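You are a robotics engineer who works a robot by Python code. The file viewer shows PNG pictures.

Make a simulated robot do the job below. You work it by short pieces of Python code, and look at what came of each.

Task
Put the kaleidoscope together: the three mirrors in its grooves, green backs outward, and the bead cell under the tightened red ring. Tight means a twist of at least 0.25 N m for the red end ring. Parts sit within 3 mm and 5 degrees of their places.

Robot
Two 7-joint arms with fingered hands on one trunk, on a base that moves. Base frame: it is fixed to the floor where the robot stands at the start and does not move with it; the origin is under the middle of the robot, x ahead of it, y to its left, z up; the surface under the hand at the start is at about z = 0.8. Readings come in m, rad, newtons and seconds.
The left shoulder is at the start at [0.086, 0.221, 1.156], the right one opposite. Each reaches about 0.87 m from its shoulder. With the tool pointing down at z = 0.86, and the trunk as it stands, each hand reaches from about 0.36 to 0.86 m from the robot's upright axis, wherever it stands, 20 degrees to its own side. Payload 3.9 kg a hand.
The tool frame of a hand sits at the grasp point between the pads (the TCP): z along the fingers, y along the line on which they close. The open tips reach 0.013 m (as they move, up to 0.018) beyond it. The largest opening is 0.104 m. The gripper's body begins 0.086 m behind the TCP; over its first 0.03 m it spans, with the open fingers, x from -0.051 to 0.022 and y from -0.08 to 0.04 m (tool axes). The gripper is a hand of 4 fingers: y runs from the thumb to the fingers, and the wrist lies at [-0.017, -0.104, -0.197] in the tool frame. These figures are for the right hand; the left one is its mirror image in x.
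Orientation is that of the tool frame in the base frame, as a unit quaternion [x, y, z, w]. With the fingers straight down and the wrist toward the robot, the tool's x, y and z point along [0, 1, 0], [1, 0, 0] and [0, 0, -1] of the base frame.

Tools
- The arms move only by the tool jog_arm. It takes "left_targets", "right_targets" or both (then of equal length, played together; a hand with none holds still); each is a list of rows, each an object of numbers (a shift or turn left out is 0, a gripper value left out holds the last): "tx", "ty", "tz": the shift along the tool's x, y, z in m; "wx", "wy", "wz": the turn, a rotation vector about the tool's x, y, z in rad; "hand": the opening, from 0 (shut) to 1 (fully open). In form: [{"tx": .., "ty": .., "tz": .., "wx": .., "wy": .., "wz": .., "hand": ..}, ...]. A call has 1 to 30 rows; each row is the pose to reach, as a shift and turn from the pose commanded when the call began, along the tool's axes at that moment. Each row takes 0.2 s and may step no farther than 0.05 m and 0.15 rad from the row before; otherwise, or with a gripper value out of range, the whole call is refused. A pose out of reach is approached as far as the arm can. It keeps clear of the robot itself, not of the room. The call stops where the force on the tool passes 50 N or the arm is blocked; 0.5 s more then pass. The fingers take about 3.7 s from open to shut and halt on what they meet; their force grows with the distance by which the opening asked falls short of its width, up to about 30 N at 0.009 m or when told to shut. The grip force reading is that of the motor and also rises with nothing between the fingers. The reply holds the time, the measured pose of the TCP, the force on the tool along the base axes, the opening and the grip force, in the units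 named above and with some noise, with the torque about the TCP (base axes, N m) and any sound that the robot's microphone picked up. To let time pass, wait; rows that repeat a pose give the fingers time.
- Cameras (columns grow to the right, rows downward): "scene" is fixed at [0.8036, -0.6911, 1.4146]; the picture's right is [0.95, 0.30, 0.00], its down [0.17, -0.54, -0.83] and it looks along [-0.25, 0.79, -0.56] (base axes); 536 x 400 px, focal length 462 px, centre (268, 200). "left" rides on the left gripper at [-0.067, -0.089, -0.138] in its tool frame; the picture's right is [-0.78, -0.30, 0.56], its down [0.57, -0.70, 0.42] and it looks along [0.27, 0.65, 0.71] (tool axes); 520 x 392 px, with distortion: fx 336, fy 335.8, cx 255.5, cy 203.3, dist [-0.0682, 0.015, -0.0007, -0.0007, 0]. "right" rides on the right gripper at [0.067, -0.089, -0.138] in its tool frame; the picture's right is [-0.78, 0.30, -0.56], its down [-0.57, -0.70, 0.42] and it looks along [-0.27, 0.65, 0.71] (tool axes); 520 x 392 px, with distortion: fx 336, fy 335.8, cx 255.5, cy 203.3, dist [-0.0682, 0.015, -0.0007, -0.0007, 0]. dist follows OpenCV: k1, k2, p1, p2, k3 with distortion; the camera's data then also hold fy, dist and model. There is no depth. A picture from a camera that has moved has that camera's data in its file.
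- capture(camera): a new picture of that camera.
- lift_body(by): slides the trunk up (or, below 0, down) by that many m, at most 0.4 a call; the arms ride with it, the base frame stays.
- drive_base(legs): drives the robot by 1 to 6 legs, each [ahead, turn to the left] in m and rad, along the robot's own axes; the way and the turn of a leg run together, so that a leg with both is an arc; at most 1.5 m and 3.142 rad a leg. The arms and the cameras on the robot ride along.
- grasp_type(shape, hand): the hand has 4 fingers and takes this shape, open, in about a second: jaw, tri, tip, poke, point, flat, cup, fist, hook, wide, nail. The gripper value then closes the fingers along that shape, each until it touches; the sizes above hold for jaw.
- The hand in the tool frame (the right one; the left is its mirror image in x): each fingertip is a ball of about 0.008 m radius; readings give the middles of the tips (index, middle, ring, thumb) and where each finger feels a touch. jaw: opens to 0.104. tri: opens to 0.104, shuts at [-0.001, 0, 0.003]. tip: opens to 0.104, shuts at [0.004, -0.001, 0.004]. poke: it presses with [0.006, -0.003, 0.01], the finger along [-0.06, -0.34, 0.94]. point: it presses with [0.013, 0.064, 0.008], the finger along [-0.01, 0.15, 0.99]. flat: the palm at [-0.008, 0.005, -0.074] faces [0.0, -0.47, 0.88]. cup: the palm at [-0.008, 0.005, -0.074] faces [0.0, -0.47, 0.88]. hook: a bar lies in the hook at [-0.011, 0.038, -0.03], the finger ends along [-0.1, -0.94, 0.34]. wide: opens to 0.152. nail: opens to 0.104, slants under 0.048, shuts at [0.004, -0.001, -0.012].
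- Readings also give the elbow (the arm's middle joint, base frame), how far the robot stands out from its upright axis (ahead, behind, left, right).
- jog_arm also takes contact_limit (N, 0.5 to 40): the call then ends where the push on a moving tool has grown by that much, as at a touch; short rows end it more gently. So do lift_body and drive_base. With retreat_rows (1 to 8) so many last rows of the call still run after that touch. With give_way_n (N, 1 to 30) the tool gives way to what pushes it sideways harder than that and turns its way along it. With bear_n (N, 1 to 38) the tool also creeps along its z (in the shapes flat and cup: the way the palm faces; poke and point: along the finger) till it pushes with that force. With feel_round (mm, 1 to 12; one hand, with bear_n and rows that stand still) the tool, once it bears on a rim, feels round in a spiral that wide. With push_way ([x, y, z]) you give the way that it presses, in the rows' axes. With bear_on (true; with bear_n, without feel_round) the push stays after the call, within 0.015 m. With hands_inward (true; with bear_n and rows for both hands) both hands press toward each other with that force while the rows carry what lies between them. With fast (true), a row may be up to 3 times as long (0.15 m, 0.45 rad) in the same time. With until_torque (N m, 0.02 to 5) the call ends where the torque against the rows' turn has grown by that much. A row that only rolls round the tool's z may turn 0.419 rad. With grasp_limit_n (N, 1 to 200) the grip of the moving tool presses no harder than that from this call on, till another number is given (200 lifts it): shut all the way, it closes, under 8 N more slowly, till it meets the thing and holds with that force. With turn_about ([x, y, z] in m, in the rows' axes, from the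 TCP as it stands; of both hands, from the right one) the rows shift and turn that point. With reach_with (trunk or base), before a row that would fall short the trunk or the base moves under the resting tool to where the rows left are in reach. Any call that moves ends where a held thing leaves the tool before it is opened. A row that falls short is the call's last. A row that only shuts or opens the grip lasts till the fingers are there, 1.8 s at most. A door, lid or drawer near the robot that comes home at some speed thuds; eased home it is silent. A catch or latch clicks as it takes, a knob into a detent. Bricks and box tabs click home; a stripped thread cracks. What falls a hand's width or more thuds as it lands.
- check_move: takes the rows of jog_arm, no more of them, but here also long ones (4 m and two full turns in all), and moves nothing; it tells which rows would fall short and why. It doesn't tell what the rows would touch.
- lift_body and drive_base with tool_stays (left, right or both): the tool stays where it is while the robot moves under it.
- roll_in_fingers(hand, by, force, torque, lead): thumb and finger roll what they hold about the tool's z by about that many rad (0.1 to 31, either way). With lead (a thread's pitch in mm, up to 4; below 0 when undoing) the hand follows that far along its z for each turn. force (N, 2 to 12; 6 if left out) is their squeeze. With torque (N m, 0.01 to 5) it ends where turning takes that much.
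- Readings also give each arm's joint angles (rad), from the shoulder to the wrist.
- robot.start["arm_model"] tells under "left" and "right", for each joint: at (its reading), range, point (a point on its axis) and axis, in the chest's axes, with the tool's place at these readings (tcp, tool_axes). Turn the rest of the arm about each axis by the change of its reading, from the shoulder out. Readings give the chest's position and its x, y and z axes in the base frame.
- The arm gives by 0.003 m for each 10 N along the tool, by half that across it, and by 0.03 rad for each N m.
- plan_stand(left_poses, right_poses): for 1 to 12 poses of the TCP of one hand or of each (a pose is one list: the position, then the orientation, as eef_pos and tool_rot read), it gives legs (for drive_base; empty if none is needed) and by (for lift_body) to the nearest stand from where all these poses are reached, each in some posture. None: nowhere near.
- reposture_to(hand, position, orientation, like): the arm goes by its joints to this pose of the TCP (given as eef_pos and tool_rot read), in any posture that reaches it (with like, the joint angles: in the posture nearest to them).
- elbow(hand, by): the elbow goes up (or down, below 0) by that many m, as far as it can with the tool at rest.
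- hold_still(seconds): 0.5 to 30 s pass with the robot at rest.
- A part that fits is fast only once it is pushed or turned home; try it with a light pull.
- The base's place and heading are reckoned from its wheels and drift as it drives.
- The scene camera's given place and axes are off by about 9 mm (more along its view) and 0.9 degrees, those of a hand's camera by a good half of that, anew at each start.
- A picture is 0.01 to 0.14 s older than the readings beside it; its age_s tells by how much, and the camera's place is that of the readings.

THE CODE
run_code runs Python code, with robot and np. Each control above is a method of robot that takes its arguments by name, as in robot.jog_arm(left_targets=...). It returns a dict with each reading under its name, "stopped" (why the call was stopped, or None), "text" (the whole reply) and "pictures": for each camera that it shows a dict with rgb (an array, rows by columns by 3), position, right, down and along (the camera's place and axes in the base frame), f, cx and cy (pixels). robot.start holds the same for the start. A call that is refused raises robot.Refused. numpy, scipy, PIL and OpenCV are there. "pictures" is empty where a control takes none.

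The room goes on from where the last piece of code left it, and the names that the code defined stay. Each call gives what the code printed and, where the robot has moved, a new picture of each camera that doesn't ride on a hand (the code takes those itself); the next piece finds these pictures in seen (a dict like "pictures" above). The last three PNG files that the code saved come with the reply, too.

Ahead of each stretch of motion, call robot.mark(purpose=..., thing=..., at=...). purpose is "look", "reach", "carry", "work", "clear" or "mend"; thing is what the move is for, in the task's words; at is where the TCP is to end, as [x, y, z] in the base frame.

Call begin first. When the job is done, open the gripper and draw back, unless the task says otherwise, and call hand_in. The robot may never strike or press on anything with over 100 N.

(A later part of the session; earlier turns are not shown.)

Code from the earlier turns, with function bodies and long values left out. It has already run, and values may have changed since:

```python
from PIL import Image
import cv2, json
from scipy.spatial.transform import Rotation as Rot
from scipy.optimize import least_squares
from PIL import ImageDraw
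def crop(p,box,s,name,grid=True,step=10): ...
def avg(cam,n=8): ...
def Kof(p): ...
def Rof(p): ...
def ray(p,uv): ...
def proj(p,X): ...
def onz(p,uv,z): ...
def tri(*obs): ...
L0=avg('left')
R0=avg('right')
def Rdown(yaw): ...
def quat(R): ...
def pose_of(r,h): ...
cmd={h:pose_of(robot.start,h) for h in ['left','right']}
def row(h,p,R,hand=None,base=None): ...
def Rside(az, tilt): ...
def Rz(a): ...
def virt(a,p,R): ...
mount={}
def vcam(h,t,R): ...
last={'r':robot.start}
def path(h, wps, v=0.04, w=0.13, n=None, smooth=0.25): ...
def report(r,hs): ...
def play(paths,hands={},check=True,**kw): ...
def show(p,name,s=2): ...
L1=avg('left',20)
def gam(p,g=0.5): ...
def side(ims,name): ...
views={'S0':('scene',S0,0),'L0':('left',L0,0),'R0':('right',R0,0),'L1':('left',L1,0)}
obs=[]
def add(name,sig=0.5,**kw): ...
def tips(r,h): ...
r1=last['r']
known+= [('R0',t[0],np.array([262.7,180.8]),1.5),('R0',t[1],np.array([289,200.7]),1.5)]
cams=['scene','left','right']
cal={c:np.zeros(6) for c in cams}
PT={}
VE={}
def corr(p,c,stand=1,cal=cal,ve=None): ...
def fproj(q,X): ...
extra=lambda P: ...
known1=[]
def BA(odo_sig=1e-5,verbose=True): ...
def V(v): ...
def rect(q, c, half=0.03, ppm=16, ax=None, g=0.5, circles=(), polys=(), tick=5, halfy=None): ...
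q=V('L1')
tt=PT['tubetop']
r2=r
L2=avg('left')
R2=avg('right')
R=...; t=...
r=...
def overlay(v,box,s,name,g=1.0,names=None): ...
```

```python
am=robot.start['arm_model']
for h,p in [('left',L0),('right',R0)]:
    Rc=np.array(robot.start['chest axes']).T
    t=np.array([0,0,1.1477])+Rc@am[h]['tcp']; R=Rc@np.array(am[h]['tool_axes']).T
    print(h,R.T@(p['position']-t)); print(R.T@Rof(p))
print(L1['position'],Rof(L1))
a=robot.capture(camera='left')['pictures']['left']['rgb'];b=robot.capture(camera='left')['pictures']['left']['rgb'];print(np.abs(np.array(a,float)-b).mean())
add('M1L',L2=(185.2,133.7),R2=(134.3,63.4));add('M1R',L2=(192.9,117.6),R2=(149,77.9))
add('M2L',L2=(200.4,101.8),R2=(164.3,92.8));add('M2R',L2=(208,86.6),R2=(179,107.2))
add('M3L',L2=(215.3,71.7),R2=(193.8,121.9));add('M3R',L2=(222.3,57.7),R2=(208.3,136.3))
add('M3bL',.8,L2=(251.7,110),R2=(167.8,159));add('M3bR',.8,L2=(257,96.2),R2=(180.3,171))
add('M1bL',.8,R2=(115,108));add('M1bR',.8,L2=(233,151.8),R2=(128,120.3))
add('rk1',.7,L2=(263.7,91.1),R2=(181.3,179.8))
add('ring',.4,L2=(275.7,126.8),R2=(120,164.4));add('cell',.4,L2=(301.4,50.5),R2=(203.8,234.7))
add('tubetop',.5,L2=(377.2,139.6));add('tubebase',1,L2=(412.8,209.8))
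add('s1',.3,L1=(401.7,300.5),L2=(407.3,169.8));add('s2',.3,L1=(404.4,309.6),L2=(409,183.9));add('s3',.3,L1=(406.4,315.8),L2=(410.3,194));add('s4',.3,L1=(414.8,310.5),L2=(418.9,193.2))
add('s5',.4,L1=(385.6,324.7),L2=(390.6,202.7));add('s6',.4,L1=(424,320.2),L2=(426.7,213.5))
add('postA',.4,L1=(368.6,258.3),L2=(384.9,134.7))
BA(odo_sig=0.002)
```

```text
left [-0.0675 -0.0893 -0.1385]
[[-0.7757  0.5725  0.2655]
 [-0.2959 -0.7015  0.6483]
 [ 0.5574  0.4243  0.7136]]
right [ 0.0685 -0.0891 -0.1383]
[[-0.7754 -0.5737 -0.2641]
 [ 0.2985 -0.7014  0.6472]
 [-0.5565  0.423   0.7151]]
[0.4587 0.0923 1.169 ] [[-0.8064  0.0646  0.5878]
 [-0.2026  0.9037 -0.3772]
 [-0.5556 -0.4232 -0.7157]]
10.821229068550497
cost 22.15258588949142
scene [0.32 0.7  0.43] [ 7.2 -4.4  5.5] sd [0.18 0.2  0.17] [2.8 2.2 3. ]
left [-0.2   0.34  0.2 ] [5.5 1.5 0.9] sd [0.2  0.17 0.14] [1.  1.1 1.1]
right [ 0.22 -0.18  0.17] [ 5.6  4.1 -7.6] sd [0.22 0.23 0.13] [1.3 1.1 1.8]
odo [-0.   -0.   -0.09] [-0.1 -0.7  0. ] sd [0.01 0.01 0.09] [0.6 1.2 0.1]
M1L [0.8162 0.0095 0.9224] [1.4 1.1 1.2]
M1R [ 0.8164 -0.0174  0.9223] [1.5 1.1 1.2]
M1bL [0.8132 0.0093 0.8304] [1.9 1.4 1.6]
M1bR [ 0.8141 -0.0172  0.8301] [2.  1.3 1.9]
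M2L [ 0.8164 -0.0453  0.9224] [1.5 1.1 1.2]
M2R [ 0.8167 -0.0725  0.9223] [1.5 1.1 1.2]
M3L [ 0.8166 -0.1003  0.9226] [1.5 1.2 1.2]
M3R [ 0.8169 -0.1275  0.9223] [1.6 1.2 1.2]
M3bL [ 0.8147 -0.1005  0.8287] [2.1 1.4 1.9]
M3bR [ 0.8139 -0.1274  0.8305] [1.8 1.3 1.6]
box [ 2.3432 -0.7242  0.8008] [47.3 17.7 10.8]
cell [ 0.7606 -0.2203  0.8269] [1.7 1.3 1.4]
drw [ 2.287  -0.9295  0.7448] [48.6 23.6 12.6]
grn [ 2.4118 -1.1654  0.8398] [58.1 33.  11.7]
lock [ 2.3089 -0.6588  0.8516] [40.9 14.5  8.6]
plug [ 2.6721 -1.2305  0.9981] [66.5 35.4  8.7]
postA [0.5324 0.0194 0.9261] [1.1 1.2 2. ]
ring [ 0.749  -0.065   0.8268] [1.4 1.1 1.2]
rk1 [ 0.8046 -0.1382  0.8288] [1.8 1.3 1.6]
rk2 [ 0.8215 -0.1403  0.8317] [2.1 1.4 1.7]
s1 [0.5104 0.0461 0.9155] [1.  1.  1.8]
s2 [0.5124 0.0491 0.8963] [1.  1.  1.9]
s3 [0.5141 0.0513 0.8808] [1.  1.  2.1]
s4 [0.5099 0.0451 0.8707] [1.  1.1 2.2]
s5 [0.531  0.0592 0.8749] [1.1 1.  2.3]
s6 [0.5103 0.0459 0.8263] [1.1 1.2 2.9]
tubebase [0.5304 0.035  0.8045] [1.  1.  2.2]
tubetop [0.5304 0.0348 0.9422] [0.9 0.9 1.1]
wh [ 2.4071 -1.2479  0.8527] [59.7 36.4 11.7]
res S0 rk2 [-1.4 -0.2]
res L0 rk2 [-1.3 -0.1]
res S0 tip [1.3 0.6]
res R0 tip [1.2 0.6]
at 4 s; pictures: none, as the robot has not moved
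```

```python
# better estimate of present poses: mean of reading and camera-derived pose
mount={'left':(np.array([-0.0674,-0.0892,-0.1384]),np.array([[-0.7755,0.5731,0.2652],[-0.2972,-0.7015,0.6477],[0.557,0.4236,0.7143]])),
       'right':(np.array([0.0674,-0.0892,-0.1384]),np.array([[-0.7755,-0.5731,-0.2652],[0.2972,-0.7015,0.6477],[-0.557,0.4236,0.7143]]))}
for h in mount: mount[h]=(mount[h][0],Rot.from_matrix(mount[h][1]).as_matrix())
def toolof(h,p):
    R=Rof(p)@mount[h][1].T; return p['position']-R@mount[h][0],R
def meanpose(ps): return np.mean([p for p,R in ps],0),Rot.from_matrix([R for p,R in ps]).mean().as_matrix()
cmd['left']=meanpose([pose_of(r2,'left'),toolof('left',L2)]);cmd['right']=meanpose([pose_of(r2,'right'),toolof('right',R2)])
print(cmd)
tube=np.array([0.5308,0.0350])
RL=Rside(-75,0); gL=np.r_[tube,0.875]-0.004*RL[:,2]
pl=path('left',[(gL-0.065*RL[:,2]+[0,0,0.012],RL),(gL,RL)],v=0.03,w=0.125)
print(len(pl))
pts=np.array(r2['left_fingertips']+[[0.051,0.06,-0.03],[0.05,-0.02,-0.09],[0.017,-0.104,-0.197]])
for p,R in pl:
    X=p+pts@R.T; print(p,np.round(np.linalg.norm(X[:,:2]-tube,axis=1),3),np.round(X[:,2].min(),3))
m3=(PT['M3L']+PT['M3R'])/2
pr=path('right',[(m3+[-0.03,-0.01,0.06],Rdown(2)),(m3+[0,0.001,0.022],Rdown(0.3))],n=len(pl))
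print(robot.check_move(left_targets=[row('left',*x) for x in pl],right_targets=[row('right',*x) for x in pr])['text'])
```

```text
{'left': (array([0.5411, 0.1698, 1.0294]), array([[ 0.6871,  0.7265, -0.0002],
       [ 0.7265, -0.6871, -0.0013],
       [-0.0011,  0.0007, -1.    ]])), 'right': (array([ 0.5847, -0.2216,  1.1007]), array([[-0.1948,  0.9808,  0.0018],
       [ 0.9808,  0.1948,  0.0012],
       [ 0.0008,  0.002 , -1.    ]]))}
19
[0.5399 0.1669 1.0233] [0.095 0.117 0.141 0.176 0.158 0.19  0.232] 1.02
[0.5382 0.1629 1.015 ] [0.093 0.116 0.14  0.17  0.16  0.195 0.244] 1.009
[0.5364 0.1585 1.0057] [0.092 0.115 0.138 0.163 0.161 0.199 0.255] 0.997
[0.5345 0.154  0.9964] [0.091 0.113 0.136 0.157 0.162 0.202 0.265] 0.986
[0.5327 0.1496 0.9871] [0.091 0.112 0.134 0.15  0.162 0.204 0.274] 0.975
[0.5309 0.1451 0.9778] [0.09  0.11  0.132 0.143 0.161 0.205 0.282] 0.965
[0.529  0.1407 0.9685] [0.09  0.109 0.129 0.137 0.16  0.205 0.288] 0.955
[0.5272 0.1362 0.9592] [0.09  0.107 0.126 0.13  0.158 0.203 0.293] 0.945
[0.5254 0.1318 0.9499] [0.091 0.106 0.123 0.124 0.155 0.201 0.297] 0.936
[0.5235 0.1273 0.9406] [0.091 0.104 0.12  0.118 0.152 0.197 0.299] 0.924
[0.5217 0.1229 0.9313] [0.091 0.102 0.116 0.112 0.147 0.193 0.299] 0.911
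[0.5199 0.1184 0.922 ] [0.091 0.1   0.111 0.107 0.142 0.187 0.299] 0.895
[0.518  0.114  0.9127] [0.091 0.097 0.106 0.102 0.136 0.181 0.296] 0.879
[0.5162 0.1095 0.9034] [0.09  0.094 0.101 0.097 0.129 0.174 0.293] 0.863
[0.5149 0.1038 0.8944] [0.089 0.09  0.095 0.092 0.121 0.165 0.288] 0.848
[0.5163 0.0911 0.8866] [0.081 0.081 0.083 0.082 0.107 0.149 0.275] 0.836
[0.5214 0.0702 0.881 ] [0.068 0.068 0.07  0.07  0.09  0.128 0.256] 0.83
[0.5265 0.051  0.8773] [0.061 0.061 0.062 0.062 0.076 0.108 0.238] 0.826
[0.5298 0.0389 0.875 ] [0.059 0.06  0.06  0.06  0.069 0.096 0.226] 0.824
every row is in reach
left fingertips at the last pose, as now bent (base frame): [[0.588, 0.051, 0.888], [0.589, 0.05, 0.865], [0.588, 0.054, 0.841], [0.472, 0.022, 0.876]]
right fingertips at the last pose, as now bent (base frame): [[0.875, -0.101, 0.941], [0.876, -0.124, 0.94], [0.876, -0.148, 0.944], [0.756, -0.114, 0.943]]
at 4 s; pictures: scene
```

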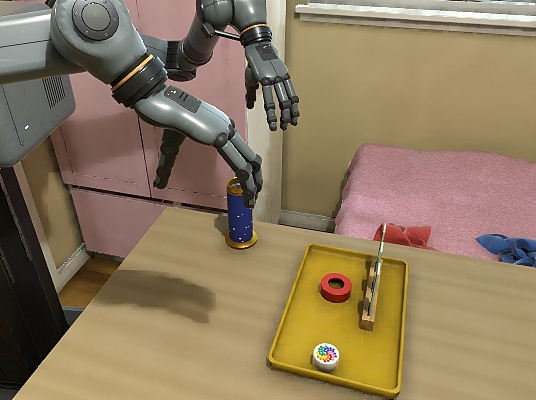

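```python
robot.mark(purpose='reach',thing='first mirror',at=[float(x) for x in pr[-1][0]])
r=robot.grasp_type(shape='tri',hand='right'); print(r['right_fingertips'])
n=len(pl)
r=play({'left':pl,'right':pr},hands={'left':[1.0]*(n-4)+[0.92,0.84,0.76,0.68],'right':list(np.linspace(0.96,0.24,n))})
r3=r
print(r['text'])
L3=avg('left');R3=avg('right');S3=avg('scene')
views['L3']=('left',L3,1);views['R3']=('right',R3,1)
overlay('L3',(0,0,520,392),2,'a.png');overlay('R3',(0,0,520,392),2,'b.png')
for h,p in [('left',L3),('right',R3)]:
    t,R=toolof(h,p); print(h,(t-cmd[h][0])*1000,np.degrees(Rot.from_matrix(R@cmd[h][1].T).as_rotvec()))
```

```text
[[0.0112, 0.0591, 0.0028], [-0.0111, 0.0606, 0.0038], [-0.0303, -0.0067, -0.0511], [-0.0006, -0.0595, 0.0011]]
t 9.1 stopped: None
left pos [0.5305 0.0394 0.8762] err mm [0.7 0.5 1.2] rot err deg [ 0.16  0.08 -0.  ] F [0.3, 0.0, 0.5] T [-0.02, -0.03, -0.01] open 0.0702 grip 0.1
right pos [ 0.8174 -0.113   0.943 ] err mm [ 0.6 -0.1 -1.4] rot err deg [0.08 0.08 0.19] F [-0.1, -0.9, 0.6] T [-0.01, 0.01, -0.01] open 0.023 grip 0.0
   left joints allow a turn about the tool's z of : [0.0, -1.396]
   right joints allow a turn about the tool's z of : [1.047, -0.873]
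clock: 9.1
left_eef_pos: [0.5305, 0.0394, 0.8762]
left_tool_rot: [0.431, 0.562, -0.43, 0.56]
left_wrist_force: [0.3, 0.0, 0.5]
left_ft_torque: [-0.02, -0.03, -0.01]
left_opening: 0.0702
left_grasp_force: 0.1
left_shape: jaw
left_fingertips: [[-0.0108, 0.041, 0.0043], [0.0113, 0.0439, 0.0029], [0.0332, 0.0435, -0.0004], [0.0005, -0.0419, 0.0032]]
left_joint angles: [-0.01, 0.223, -0.504, 1.915, 1.155, -0.375, 0.644]
left_elbow: [0.0368, 0.2832, 0.8613]
right_eef_pos: [0.8174, -0.113, 0.943]
right_tool_rot: [0.704, 0.71, 0.0, -0.001]
right_wrist_force: [-0.1, -0.9, 0.6]
right_ft_torque: [-0.01, 0.01, -0.01]
right_opening: 0.023
right_grasp_force: 0.0
right_shape: tri
right_fingertips: [[0.0081, 0.0155, 0.0025], [-0.0109, 0.0174, 0.002], [-0.0301, -0.0078, -0.0559], [0.001, -0.0124, 0.0014]]
right_joint angles: [1.157, 0.827, -0.986, 1.169, 0.909, -1.122, 0.808]
right_elbow: [0.4018, -0.2904, 1.1104]
left joints allow a turn about the tool's z of: [0.0, -1.396]
right joints allow a turn about the tool's z of: [1.047, -0.873]
trunk travel left (down, up): [-0.601, 0.339]
robot x, y, heading: [-0.0005, 0.0005, 0.196]
stands out: [0.835, 0.241, 0.341, 0.437]
chest position: [-0.0004, 0.0004, 1.1473]
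chest axes: [[0.9803, 0.1974, 0.0], [-0.1974, 0.9803, 0.0], [0.0, 0.0, 1.0]]
left [ 0.0634 -0.5079  0.5642] [-0.0415  0.0545 -0.046 ]
right [ 0.0344  1.4932 -0.8849] [ 0.0747 -0.0747  0.2198]
at 9 s; pictures: scene, a.png, b.png
```

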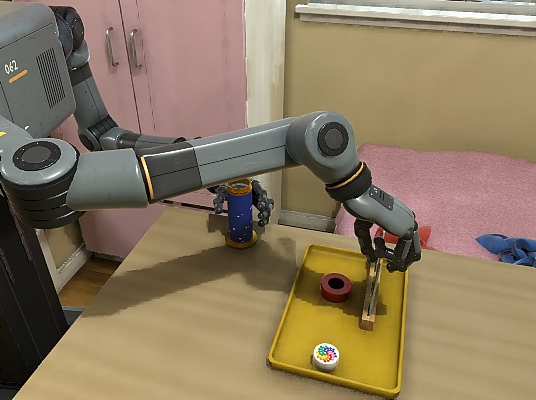

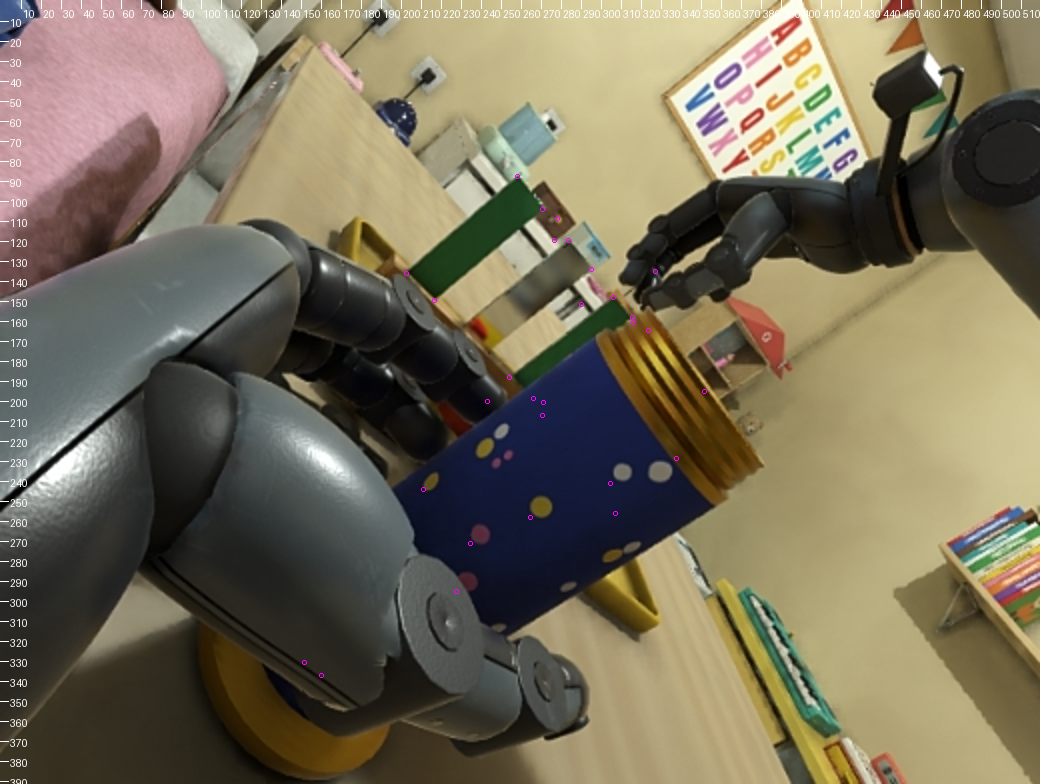

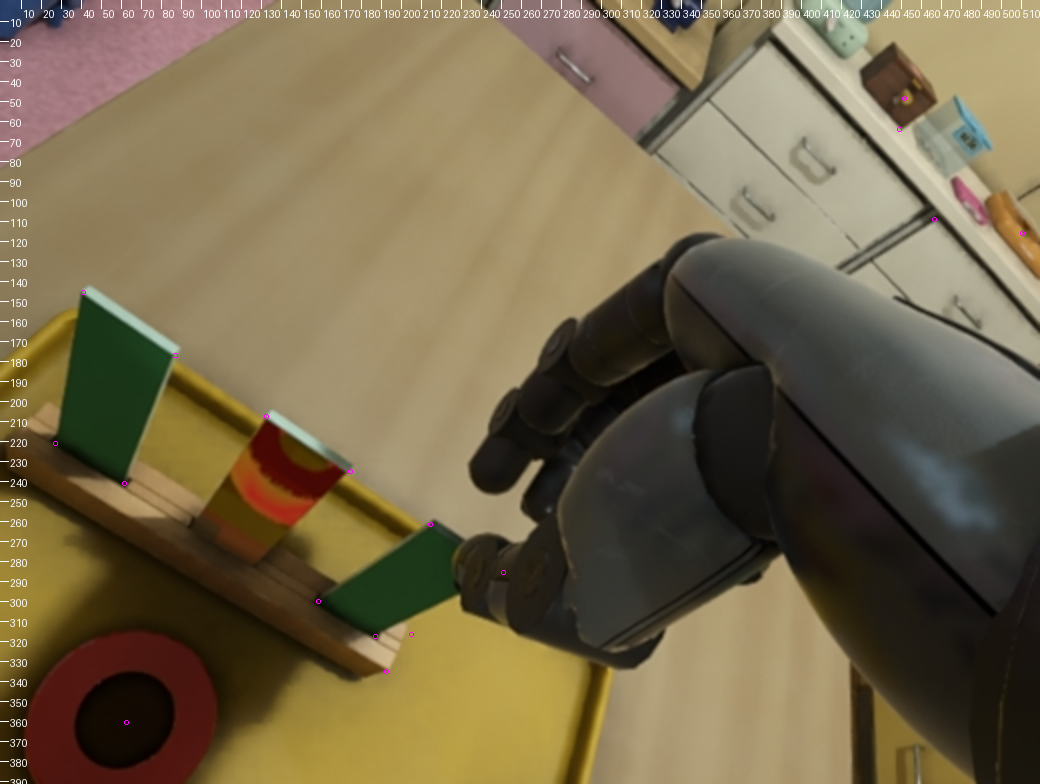

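```python
overlay('L3',(195,75,395,305),5,'a.png',.8);overlay('R3',(0,130,260,392),4,'b.png',.7)
def blob(p,uv,rad=7,thr=0.5):
    u,v=int(round(uv[0])),int(round(uv[1])); A=p['rgb'][v-rad:v+rad+1,u-rad:u+rad+1,0].astype(float)
    from scipy import ndimage as ni
    lo=np.percentile(A,15);hi=ni.uniform_filter(A,3)[rad-1:rad+2,rad-1:rad+2].max(); W=np.clip((A-lo)/(hi-lo),0,1)
    lab,_=ni.label(W>thr); m=ni.binary_dilation(lab==lab[rad,rad]); W=W*m
    yy,xx=np.mgrid[-rad:rad+1,-rad:rad+1]; return np.array([u+(W*xx).sum()/W.sum(),v+(W*yy).sum()/W.sum()])
for n,uv in dict(s0=(330,235),s1=(311,236),s2=(270,253),s3=(240,267),s5=(215,240)).items(): print(n,blob(L3,uv,9))
crop(gam(S3,.8),(205,170,285,255),10,'c.png')
```

```text
s0 [329.6872 235.264 ]
s1 [310.7606 235.6026]
s2 [270.1963 252.9424]
s3 [239.7687 266.6277]
s5 [215.1876 240.3652]
at 9 s; pictures: a.png, b.png, c.png
```

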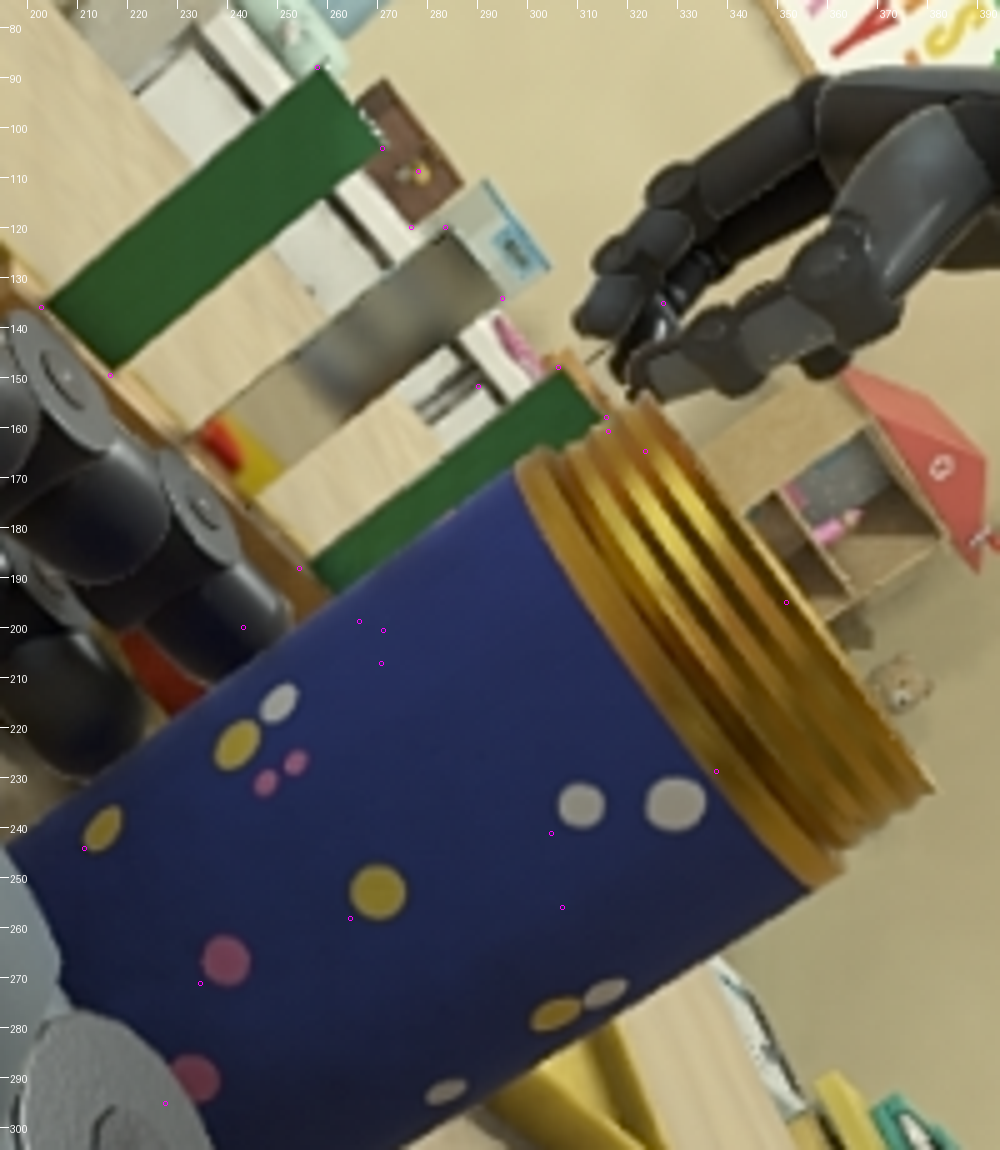

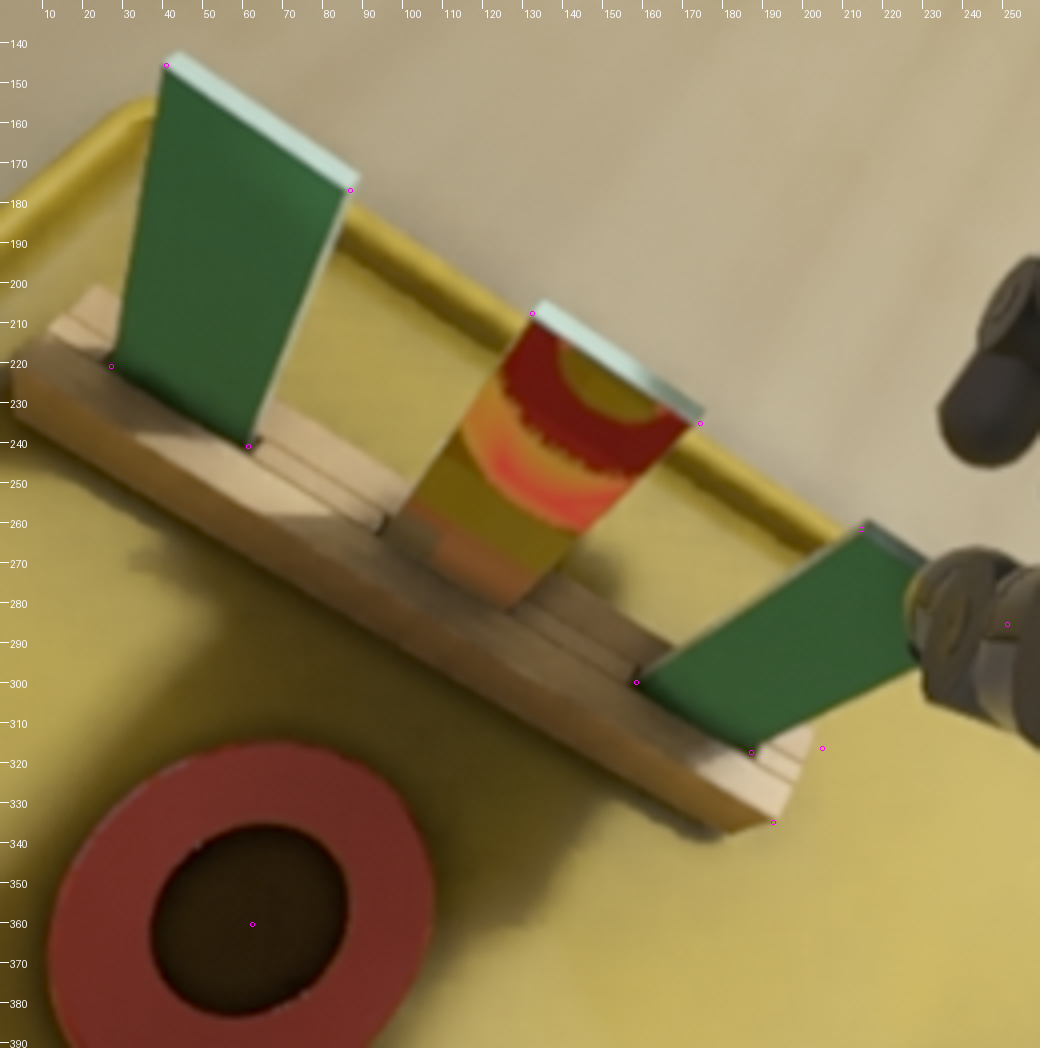

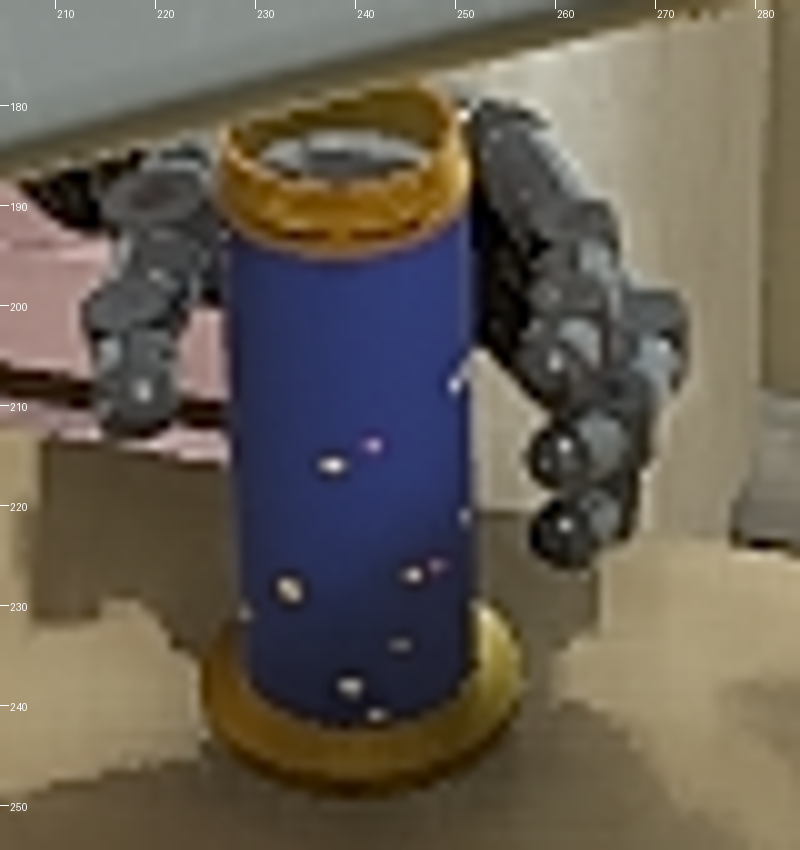

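```python
add('s0',.3,L1=(402.7,292.6),L2=(408.9,161.3),L3=(329.7,235.3));add('s1',.3,L3=(310.76,235.6));add('s2',.3,L3=(270.2,252.9));add('s3',.3,L3=(239.8,266.6));add('s5',.4,L3=(215.2,240.4));add('s4',.5,L3=(233.6,290.2))
add('M1L',.7,L3=(259,87.6),R3=(42.2,143.5));add('M1R',.7,L3=(271.6,104),R3=(87.9,175))
add('M2L',.7,L3=(284,119.6),R3=(133.7,206));add('M2R',.7,L3=(295.3,134),R3=(174.6,233.7));add('M3L',.7,L3=(306.7,148),R3=(215.7,260.5))
add('M1bL',1,R3=(28.6,219.5));add('M1bR',1,R3=(61,240.5),L3=(216.7,149));add('M3bL',1,R3=(158.8,299.2),L3=(256,186.7));add('M3bR',1,R3=(187,317))
add('rk1',.7,R3=(193.6,334.4));add('ring',.6,R3=(61.8,358.7));add('lock',.6,L3=(278.6,109.2));add('box',.7,L3=(277.4,120.4))
add('tubetop',1.5,L3=(353.5,193))
obs[:]=[o for o in obs if o[1]!='rk2']; PT.pop('rk2')
t=tips(r3,'left')
for X,uv in zip(t,[(259.7,206.3),(260.6,215),(260.8,222.7),(218,209.2)]): known1.append(('S0',X,np.array(uv),0.7))
t=tips(r3,'right'); known1+=[('L3',t[0],np.array([315.3,137.2]),1.5),('R3',t[0],np.array([246.7,233.3]),2)]
import inspect
VS=np.r_[[.0015]*3,[.0005]*3]
def BA(odo_sig=0.002,verbose=True,shown=None):
    names=sorted(set(o[1] for o in obs if sum(x[1]==o[1] for x in obs)>1))
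    for n in names:
        if n not in PT: PT[n]=tri(*[(V(v),uv) for v,m,uv,s in obs if m==n])[0]
    hv=[v for v in views if views[v][0]!='scene']
    x0=np.concatenate([cal[c] for c in cams+['odo']]+[VE.get(v,np.zeros(6)) for v in hv]+[PT[n] for n in names])
    OO={v:[o for o in obs if o[0]==v and o[1] in names] for v in views}
    def unpack(x):
        C={c:x[6*i:6*i+6] for i,c in enumerate(cams+['odo'])}
        Vv={v:x[24+6*i:30+6*i] for i,v in enumerate(hv)}; k=24+6*len(hv)
        return C,Vv,{n:x[k+3*i:k+3*i+3] for i,n in enumerate(names)}
    def res(x,det=False):
        C,Vv,Pn=unpack(x); Q={v:corr(p,c,s,C,Vv.get(v)) for v,(c,p,s) in views.items()}
        out=[];lab=[]
        for v,oo in OO.items():
            if not oo: continue
            e=fproj(Q[v],[Pn[o[1]] for o in oo])-[o[2] for o in oo]
            out.append((e/np.array([o[3] for o in oo])[:,None]).ravel())
            if det: lab+=[(v,o[1],ee) for o,ee in zip(oo,e)]
        Ro=Rot.from_rotvec(C['odo'][:3]).as_matrix()
        for v,X,uv,s in known:
            e=fproj(Q[v],Ro@X+C['odo'][3:])[0]-uv; out.append(e/s); lab.append((v,'tip',e))
        for v,X,uv,s in known1:
            e=fproj(Q[v],X)[0]-uv; out.append(e/s); lab.append((v,'tip1',e))
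        if det: return lab
        out+=[C['scene']/np.r_[[.016]*3,[.009]*3],C['left']/np.r_[[.007]*3,[.004]*3],C['right']/np.r_[[.007]*3,[.004]*3],C['odo']/(odo_sig*np.array([.1,.1,2,1,1,.05]))]
        out+=[Vv[v]/VS for v in hv]
        out+=extra(Pn)
        return np.concatenate(out)
    s=least_squares(res,x0,x_scale=0.001,loss='soft_l1',f_scale=2,max_nfev=25)
    C,Vv,Pn=unpack(s.x); cal.update(C);VE.update(Vv);PT.update(Pn)
    sd=np.sqrt(np.diag(np.linalg.pinv(s.jac.T@s.jac))); Cs,Vs,Ps=unpack(sd)
    if verbose:
        print('cost',s.cost)
        for c in C: print(c,np.round(np.degrees(C[c][:3]),2),np.round(C[c][3:]*1000,1),'sd',np.round(np.degrees(Cs[c][:3]),2),np.round(Cs[c][3:]*1000,1))
        for v in hv: print(v,np.round(np.degrees(Vv[v][:3]),2),np.round(Vv[v][3:]*1000,1))
        for n in (shown or Pn): print(n,Pn[n],np.round(Ps[n]*1000,1))
        for l in res(s.x,True):
            if np.linalg.norm(l[2])>1.0: print('res',l[0],l[1],np.round(l[2],1))
extra=lambda P:[(P['tubetop']-P['tubebase'])[:2]/0.0005,np.array([P['M1L'][2]-P['M3R'][2],P['M1bL'][2]-P['M3bR'][2]])/0.0007,np.array([np.linalg.norm((P[s]-P['tubetop'])[:2])-0.0242 for s in ['s0','s2','s5']])/0.0006]
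BA()
```

```text
cost 25.760446447530718
scene [0.37 0.81 0.38] [ 5.9 -3.9  6.4] sd [0.12 0.16 0.12] [2.2 1.7 2.1]
left [-0.15  0.37  0.21] [4.8 1.5 0.9] sd [0.09 0.09 0.13] [0.7 0.6 1.1]
right [ 0.28 -0.18  0.18] [ 5.5  4.4 -7.6] sd [0.11 0.14 0.11] [0.8 0.7 1. ]
odo [-0.   -0.   -0.14] [0.3 0.7 0. ] sd [0.01 0.01 0.09] [0.6 1.1 0.1]
L0 [0.02 0.05 0.03] [ 0.2  0.  -0.1]
R0 [0.03 0.04 0.05] [ 0.4 -0.2 -0. ]
L1 [ 0.01  0.01 -0.01] [ 0.4  0.1 -0.2]
L2 [-0.03 -0.06 -0.02] [-0.3 -0.1  0.3]
R2 [-0.01 -0.04  0.01] [-0.2  0.   0.1]
L3 [-0.    0.01  0.01] [-0.2  0.   0. ]
R3 [-0.01 -0.01 -0.05] [-0.1  0.3 -0.1]
M1L [0.8167 0.0097 0.9231] [0.8 0.6 0.7]
M1R [ 0.8167 -0.0171  0.9229] [0.8 0.6 0.7]
M1bL [0.8136 0.0095 0.8312] [1.1 0.8 1.2]
M1bR [ 0.8138 -0.0167  0.8311] [1.1 0.7 1.2]
M2L [ 0.8167 -0.0451  0.923 ] [0.8 0.6 0.7]
M2R [ 0.8168 -0.072   0.9229] [0.8 0.6 0.7]
M3L [ 0.8167 -0.1     0.9233] [0.8 0.6 0.7]
M3R [ 0.8169 -0.1271  0.923 ] [0.9 0.7 0.7]
M3bL [ 0.8142 -0.1     0.8306] [1.1 0.8 1.3]
M3bR [ 0.8137 -0.1269  0.8313] [1.  0.8 1.1]
box [ 2.3302 -0.7217  0.8046] [28.4 10.9  5.5]
cell [ 0.7606 -0.2197  0.8278] [0.9 0.7 0.9]
drw [ 2.2773 -0.9267  0.7481] [35.4 16.8  8.9]
grn [ 2.4003 -1.1611  0.8429] [41.6 23.3  7.9]
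lock [ 2.3018 -0.6581  0.8539] [24.3  8.6  4.2]
plug [ 2.6598 -1.2265  1.0003] [44.2 23.4  5. ]
postA [0.5321 0.021  0.9288] [0.9 0.8 1.5]
ring [ 0.7492 -0.0644  0.8276] [0.8 0.6 0.8]
rk1 [ 0.8046 -0.1379  0.8299] [0.9 0.7 1.1]
s0 [0.5084 0.0434 0.9251] [0.8 0.5 0.6]
s1 [0.5102 0.0476 0.9186] [0.8 0.5 0.7]
s2 [0.5123 0.0506 0.8995] [0.8 0.6 0.7]
s3 [0.5139 0.0526 0.884 ] [0.8 0.6 0.8]
s4 [0.5098 0.0465 0.8746] [0.8 0.6 0.9]
s5 [0.531  0.0603 0.8774] [0.9 0.6 0.8]
s6 [0.5103 0.0472 0.8298] [0.9 0.9 2.3]
tubebase [0.5309 0.0357 0.8056] [0.9 0.7 1.9]
tubetop [0.531  0.0356 0.9429] [0.8 0.6 0.7]
wh [ 2.395  -1.2428  0.8558] [42.5 25.6  7.9]
res L3 M3bL [-0.5  1. ]
res L1 tip [ 1.  -0.1]
res S0 tip [1.1 0.5]
res R0 tip [1.  0.6]
at 9 s; pictures: none, as the robot has not moved
```

```python
tube=PT['tubetop'][:2].copy()
gL=np.r_[tube,0.875]-0.001*RL[:,2]
gR=np.array([0.8167,-0.1131,0.918])
robot.mark(purpose='reach',thing='first mirror and kaleidoscope tube',at=gR.tolist())
pr=path('right',[(gR,Rdown(0.0))],n=5)
pl=[(gL,RL)]*5
r=play({'left':pl,'right':pr},hands={'left':[0.62,0.56,0.5,0,0]},grasp_limit_n=15)
print(r['text'])
L4=avg('left');R4=avg('right')
show(L4,'a.png');show(R4,'b.png')
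```

```text
t 10.7 stopped: None
left pos [0.5318 0.0361 0.8753] err mm [ 1.1 -0.4  0.3] rot err deg [ 0.11  0.01 -0.05] F [0.3, -0.7, -0.2] T [0.0, -0.01, -0.01] open 0.0443 grip 15.1
right pos [ 0.8161 -0.1122  0.9178] err mm [-0.6  0.9 -0.2] rot err deg [0.08 0.08 0.16] F [0.4, -0.7, 0.0] T [-0.01, 0.0, 0.02] open 0.0238 grip 0.0
   left_touch : [[-0.0087, 0.0245, 0.0045], [0.0107, 0.0237, 0.003], [0.0316, 0.024, -0.0003], [0.0, -0.0248, 0.0018]]
   left joints allow a turn about the tool's z of : [0.0, -1.396]
   right joints allow a turn about the tool's z of : [1.047, -0.873]
clock: 10.7
left_eef_pos: [0.5318, 0.0361, 0.8753]
left_tool_rot: [0.431, 0.561, -0.43, 0.56]
left_wrist_force: [0.3, -0.7, -0.2]
left_ft_torque: [0.0, -0.01, -0.01]
left_opening: 0.0443
left_grasp_force: 15.1
left_shape: jaw
left_fingertips: [[-0.0092, 0.0301, 0.0047], [0.0109, 0.0303, 0.0042], [0.0321, 0.0308, 0.0006], [0.0002, -0.0303, 0.0031]]
left_touch: [[-0.0087, 0.0245, 0.0045], [0.0107, 0.0237, 0.003], [0.0316, 0.024, -0.0003], [0.0, -0.0248, 0.0018]]
left_joint angles: [-0.009, 0.215, -0.508, 1.909, 1.147, -0.375, 0.646]
left_elbow: [0.0363, 0.2824, 0.8605]
right_eef_pos: [0.8161, -0.1122, 0.9178]
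right_tool_rot: [0.706, 0.708, 0.0, -0.001]
right_wrist_force: [0.4, -0.7, 0.0]
right_ft_torque: [-0.01, 0.0, 0.02]
right_opening: 0.0238
right_grasp_force: 0.0
right_shape: tri
right_fingertips: [[0.0082, 0.0197, 0.0037], [-0.0114, 0.0199, 0.0047], [-0.0301, -0.0067, -0.0545], [-0.0003, -0.0213, 0.0032]]
right_joint angles: [1.122, 0.808, -0.997, 1.152, 0.878, -1.084, 0.829]
right_elbow: [0.3986, -0.2926, 1.0982]
left joints allow a turn about the tool's z of: [0.0, -1.396]
right joints allow a turn about the tool's z of: [1.047, -0.873]
trunk travel left (down, up): [-0.601, 0.339]
robot x, y, heading: [-0.0004, 0.0005, 0.196]
stands out: [0.836, 0.241, 0.338, 0.435]
chest position: [-0.0003, 0.0002, 1.1473]
chest axes: [[0.9803, 0.1974, 0.0], [-0.1974, 0.9803, 0.0001], [0.0, -0.0001, 1.0]]
at 11 s; pictures: scene, a.png, b.png
```

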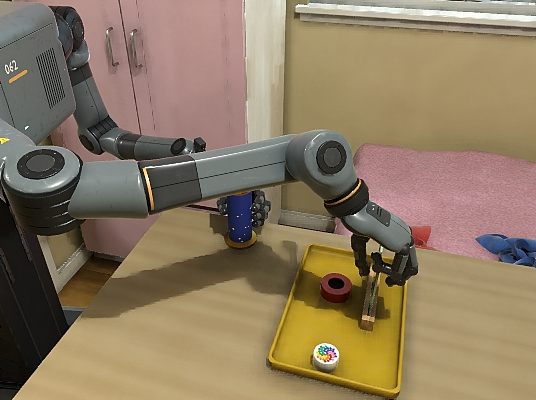

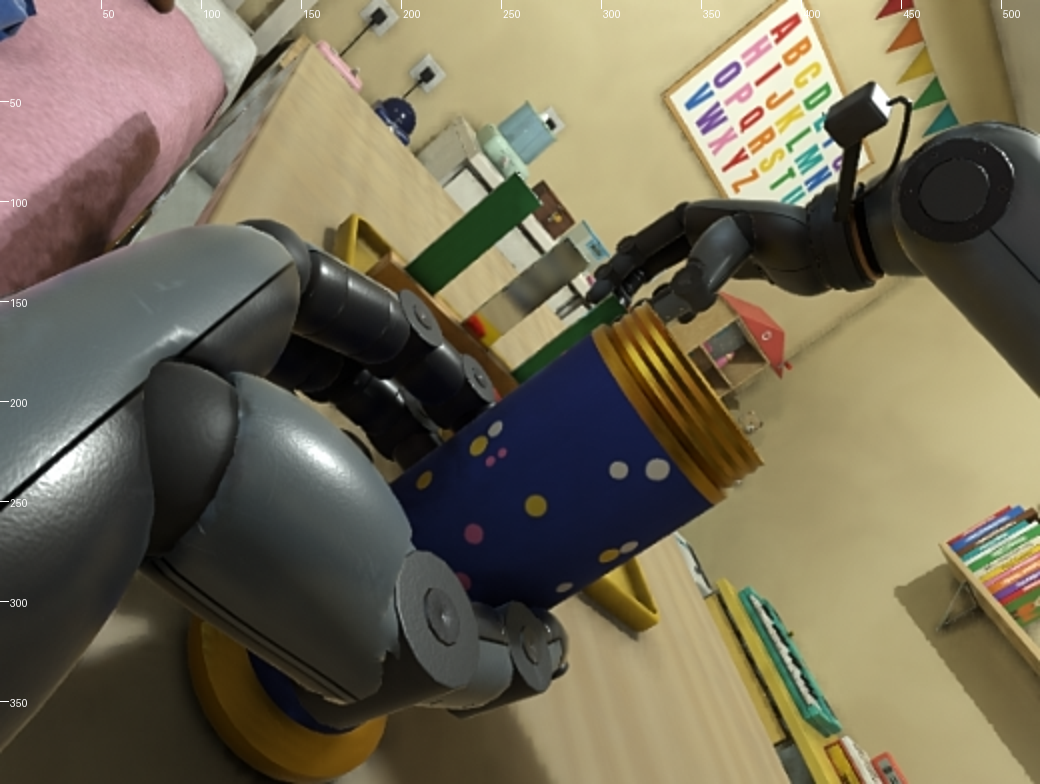

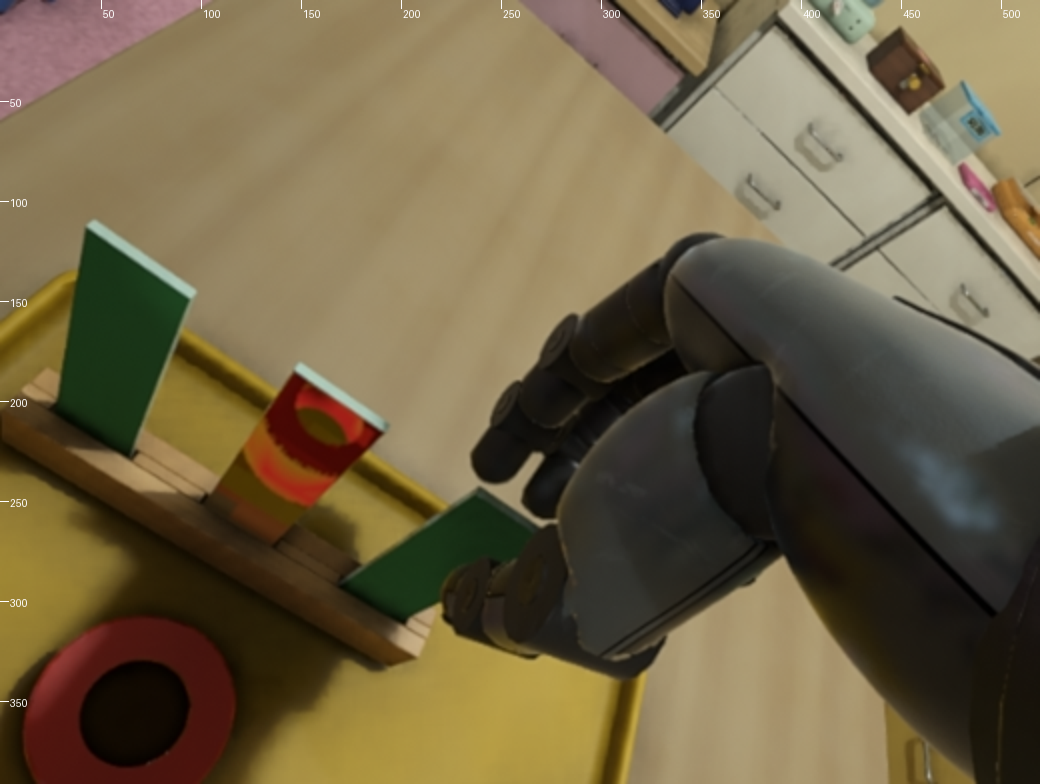

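```python
def tcam(p,h='right'):
    # calibrated camera in its own tool frame
    q=dict(p); q['position']=mount[h][0]; q['right'],q['down'],q['along']=mount[h][1].T
    return corr(q,h)
views['R4']=('right',R4,1)
print(fproj(V('R4'),[PT[n] for n in ['M1L','M1R','M2L','M2R','M3L']]))
q=tcam(R4); print('M3L in tool',onz(q,(239.3,244.3),-0.005))
robot.mark(purpose='reach',thing='first mirror',at=gR.tolist())
r=play({'right':[cmd['right']]*6},hands={'right':[0.18,0.13,0.08,0.04,0,0]},grasp_limit_n=15)
print(r['right_fingertips'])
R5=avg('right');L5=avg('left')
side([crop(gam(R4,.6),(160,200,320,340),4,'a.png'),crop(gam(R5,.6),(160,200,320,340),4,'a.png')],'a.png')
```

```text
[[ 42.0576 111.1347]
 [ 94.1614 147.5723]
 [145.4788 183.0093]
 [191.7593 214.7538]
 [236.6126 244.9756]]
M3L in tool [ 0.011   0.0016 -0.005 ]
t 13.4 stopped: None
right pos [ 0.8162 -0.1122  0.9179] err mm [-0.5  0.9 -0.1] rot err deg [0.08 0.08 0.16] F [-0.3, -0.4, -0.4] T [0.03, -0.02, 0.02] open 0.0071 grip 14.8
   left_mean force : [-0.67, -1.02, 0.39]
   left_touch : [[-0.009, 0.0238, 0.0039], [0.0107, 0.0239, 0.0034], [0.0329, 0.024, 0.0], [0.0005, -0.0239, 0.0013]]
   right_mean force : [-0.02, -0.06, 0.08]
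   right_touch : [[0.0076, 0.0049, 0.0016], [-0.01, 0.0045, 0.002], None, [-0.0004, 0.0014, 0.0008]]
   right joints allow a turn about the tool's z of : [1.047, -0.873]
[[0.0083, 0.01, 0.0029], [-0.011, 0.0094, 0.0016], [-0.0305, -0.0069, -0.0606], [0.0002, -0.0052, 0.0012]]
at 13 s; pictures: scene, a.png
```

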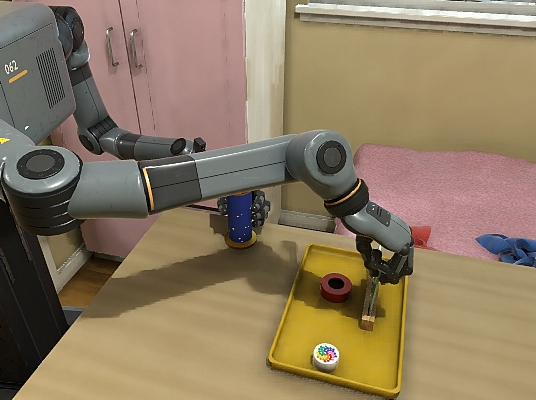

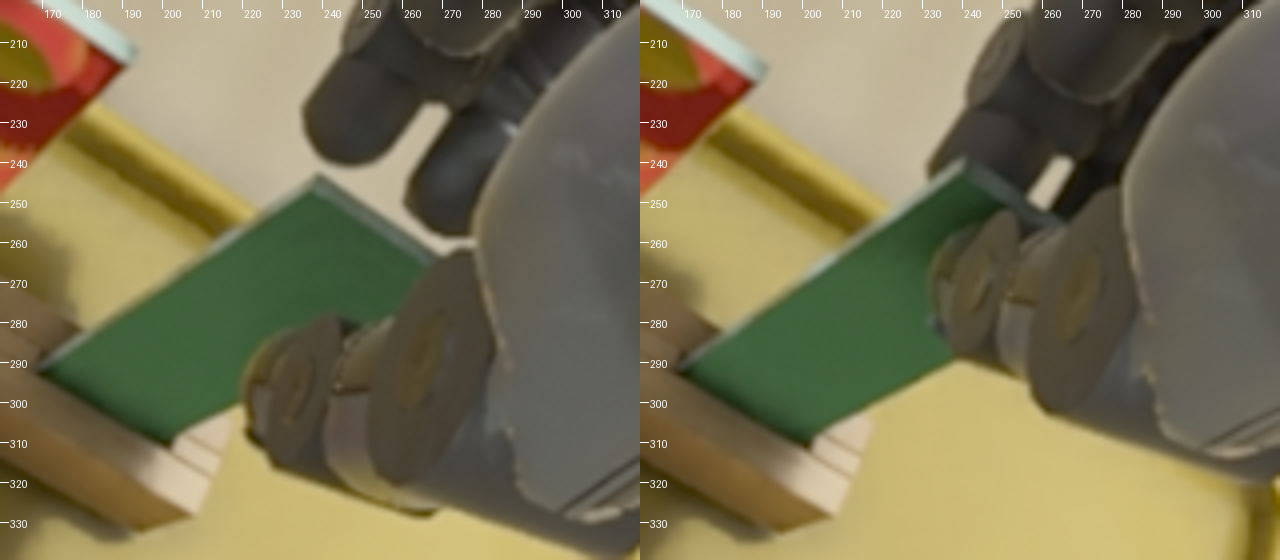

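```python
def nvec(a): a=np.radians(a); return np.array([np.cos(a),np.sin(a),0])
def carry(h,lift,wps,**kw):
    p0,R0_=cmd[h]; pre=[(p0+[0,0,z],R0_) for z in lift]
    cmd[h]=pre[-1]; rest=path(h,wps,**kw); cmd[h]=(p0,R0_)
    return pre+rest
Rg=Rdown(31); hov=np.r_[tube,1.068]+0.011*nvec(211)-Rg@[-0.0015,0.002,0]
pr=carry('right',[0.005,0.014,0.026,0.042],[([0.77,-0.10,1.02],Rdown(5)),([0.64,-0.03,1.075],Rdown(20)),(hov,Rg)])
robot.mark(purpose='carry',thing='first mirror',at=hov.tolist())
r=play({'right':pr}); r6=r
print(r['right_fingertips'])
R6=avg('right',16);L6=avg('left',16);S6=avg('scene',16)
show(L6,'a.png');show(R6,'b.png')
```

```text
t 16.9 stopped: None
right pos [0.5182 0.0294 1.0663] err mm [-0.8 -0.8 -1.7] rot err deg [ 0.1  -0.06  0.18] F [0.0, -0.5, -0.5] T [-0.01, 0.04, 0.01] open 0.0058 grip 14.7
   left_touch : [[-0.009, 0.0237, 0.0036], [0.0106, 0.0237, 0.0031], [0.0319, 0.0235, 0.0002], [0.0001, -0.0248, 0.0023]]
   right_touch : [[0.0084, 0.0044, 0.0027], [-0.0115, 0.0027, 0.002], None, [0.0001, 0.001, 0.0017]]
   right joints allow a turn about the tool's z of : [2.618, -3.84]
[[0.0081, 0.0092, 0.003], [-0.0107, 0.009, 0.0014], [-0.0301, -0.0056, -0.0645], [0.0002, -0.0052, 0.0012]]
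at 17 s; pictures: scene, a.png, b.png
```

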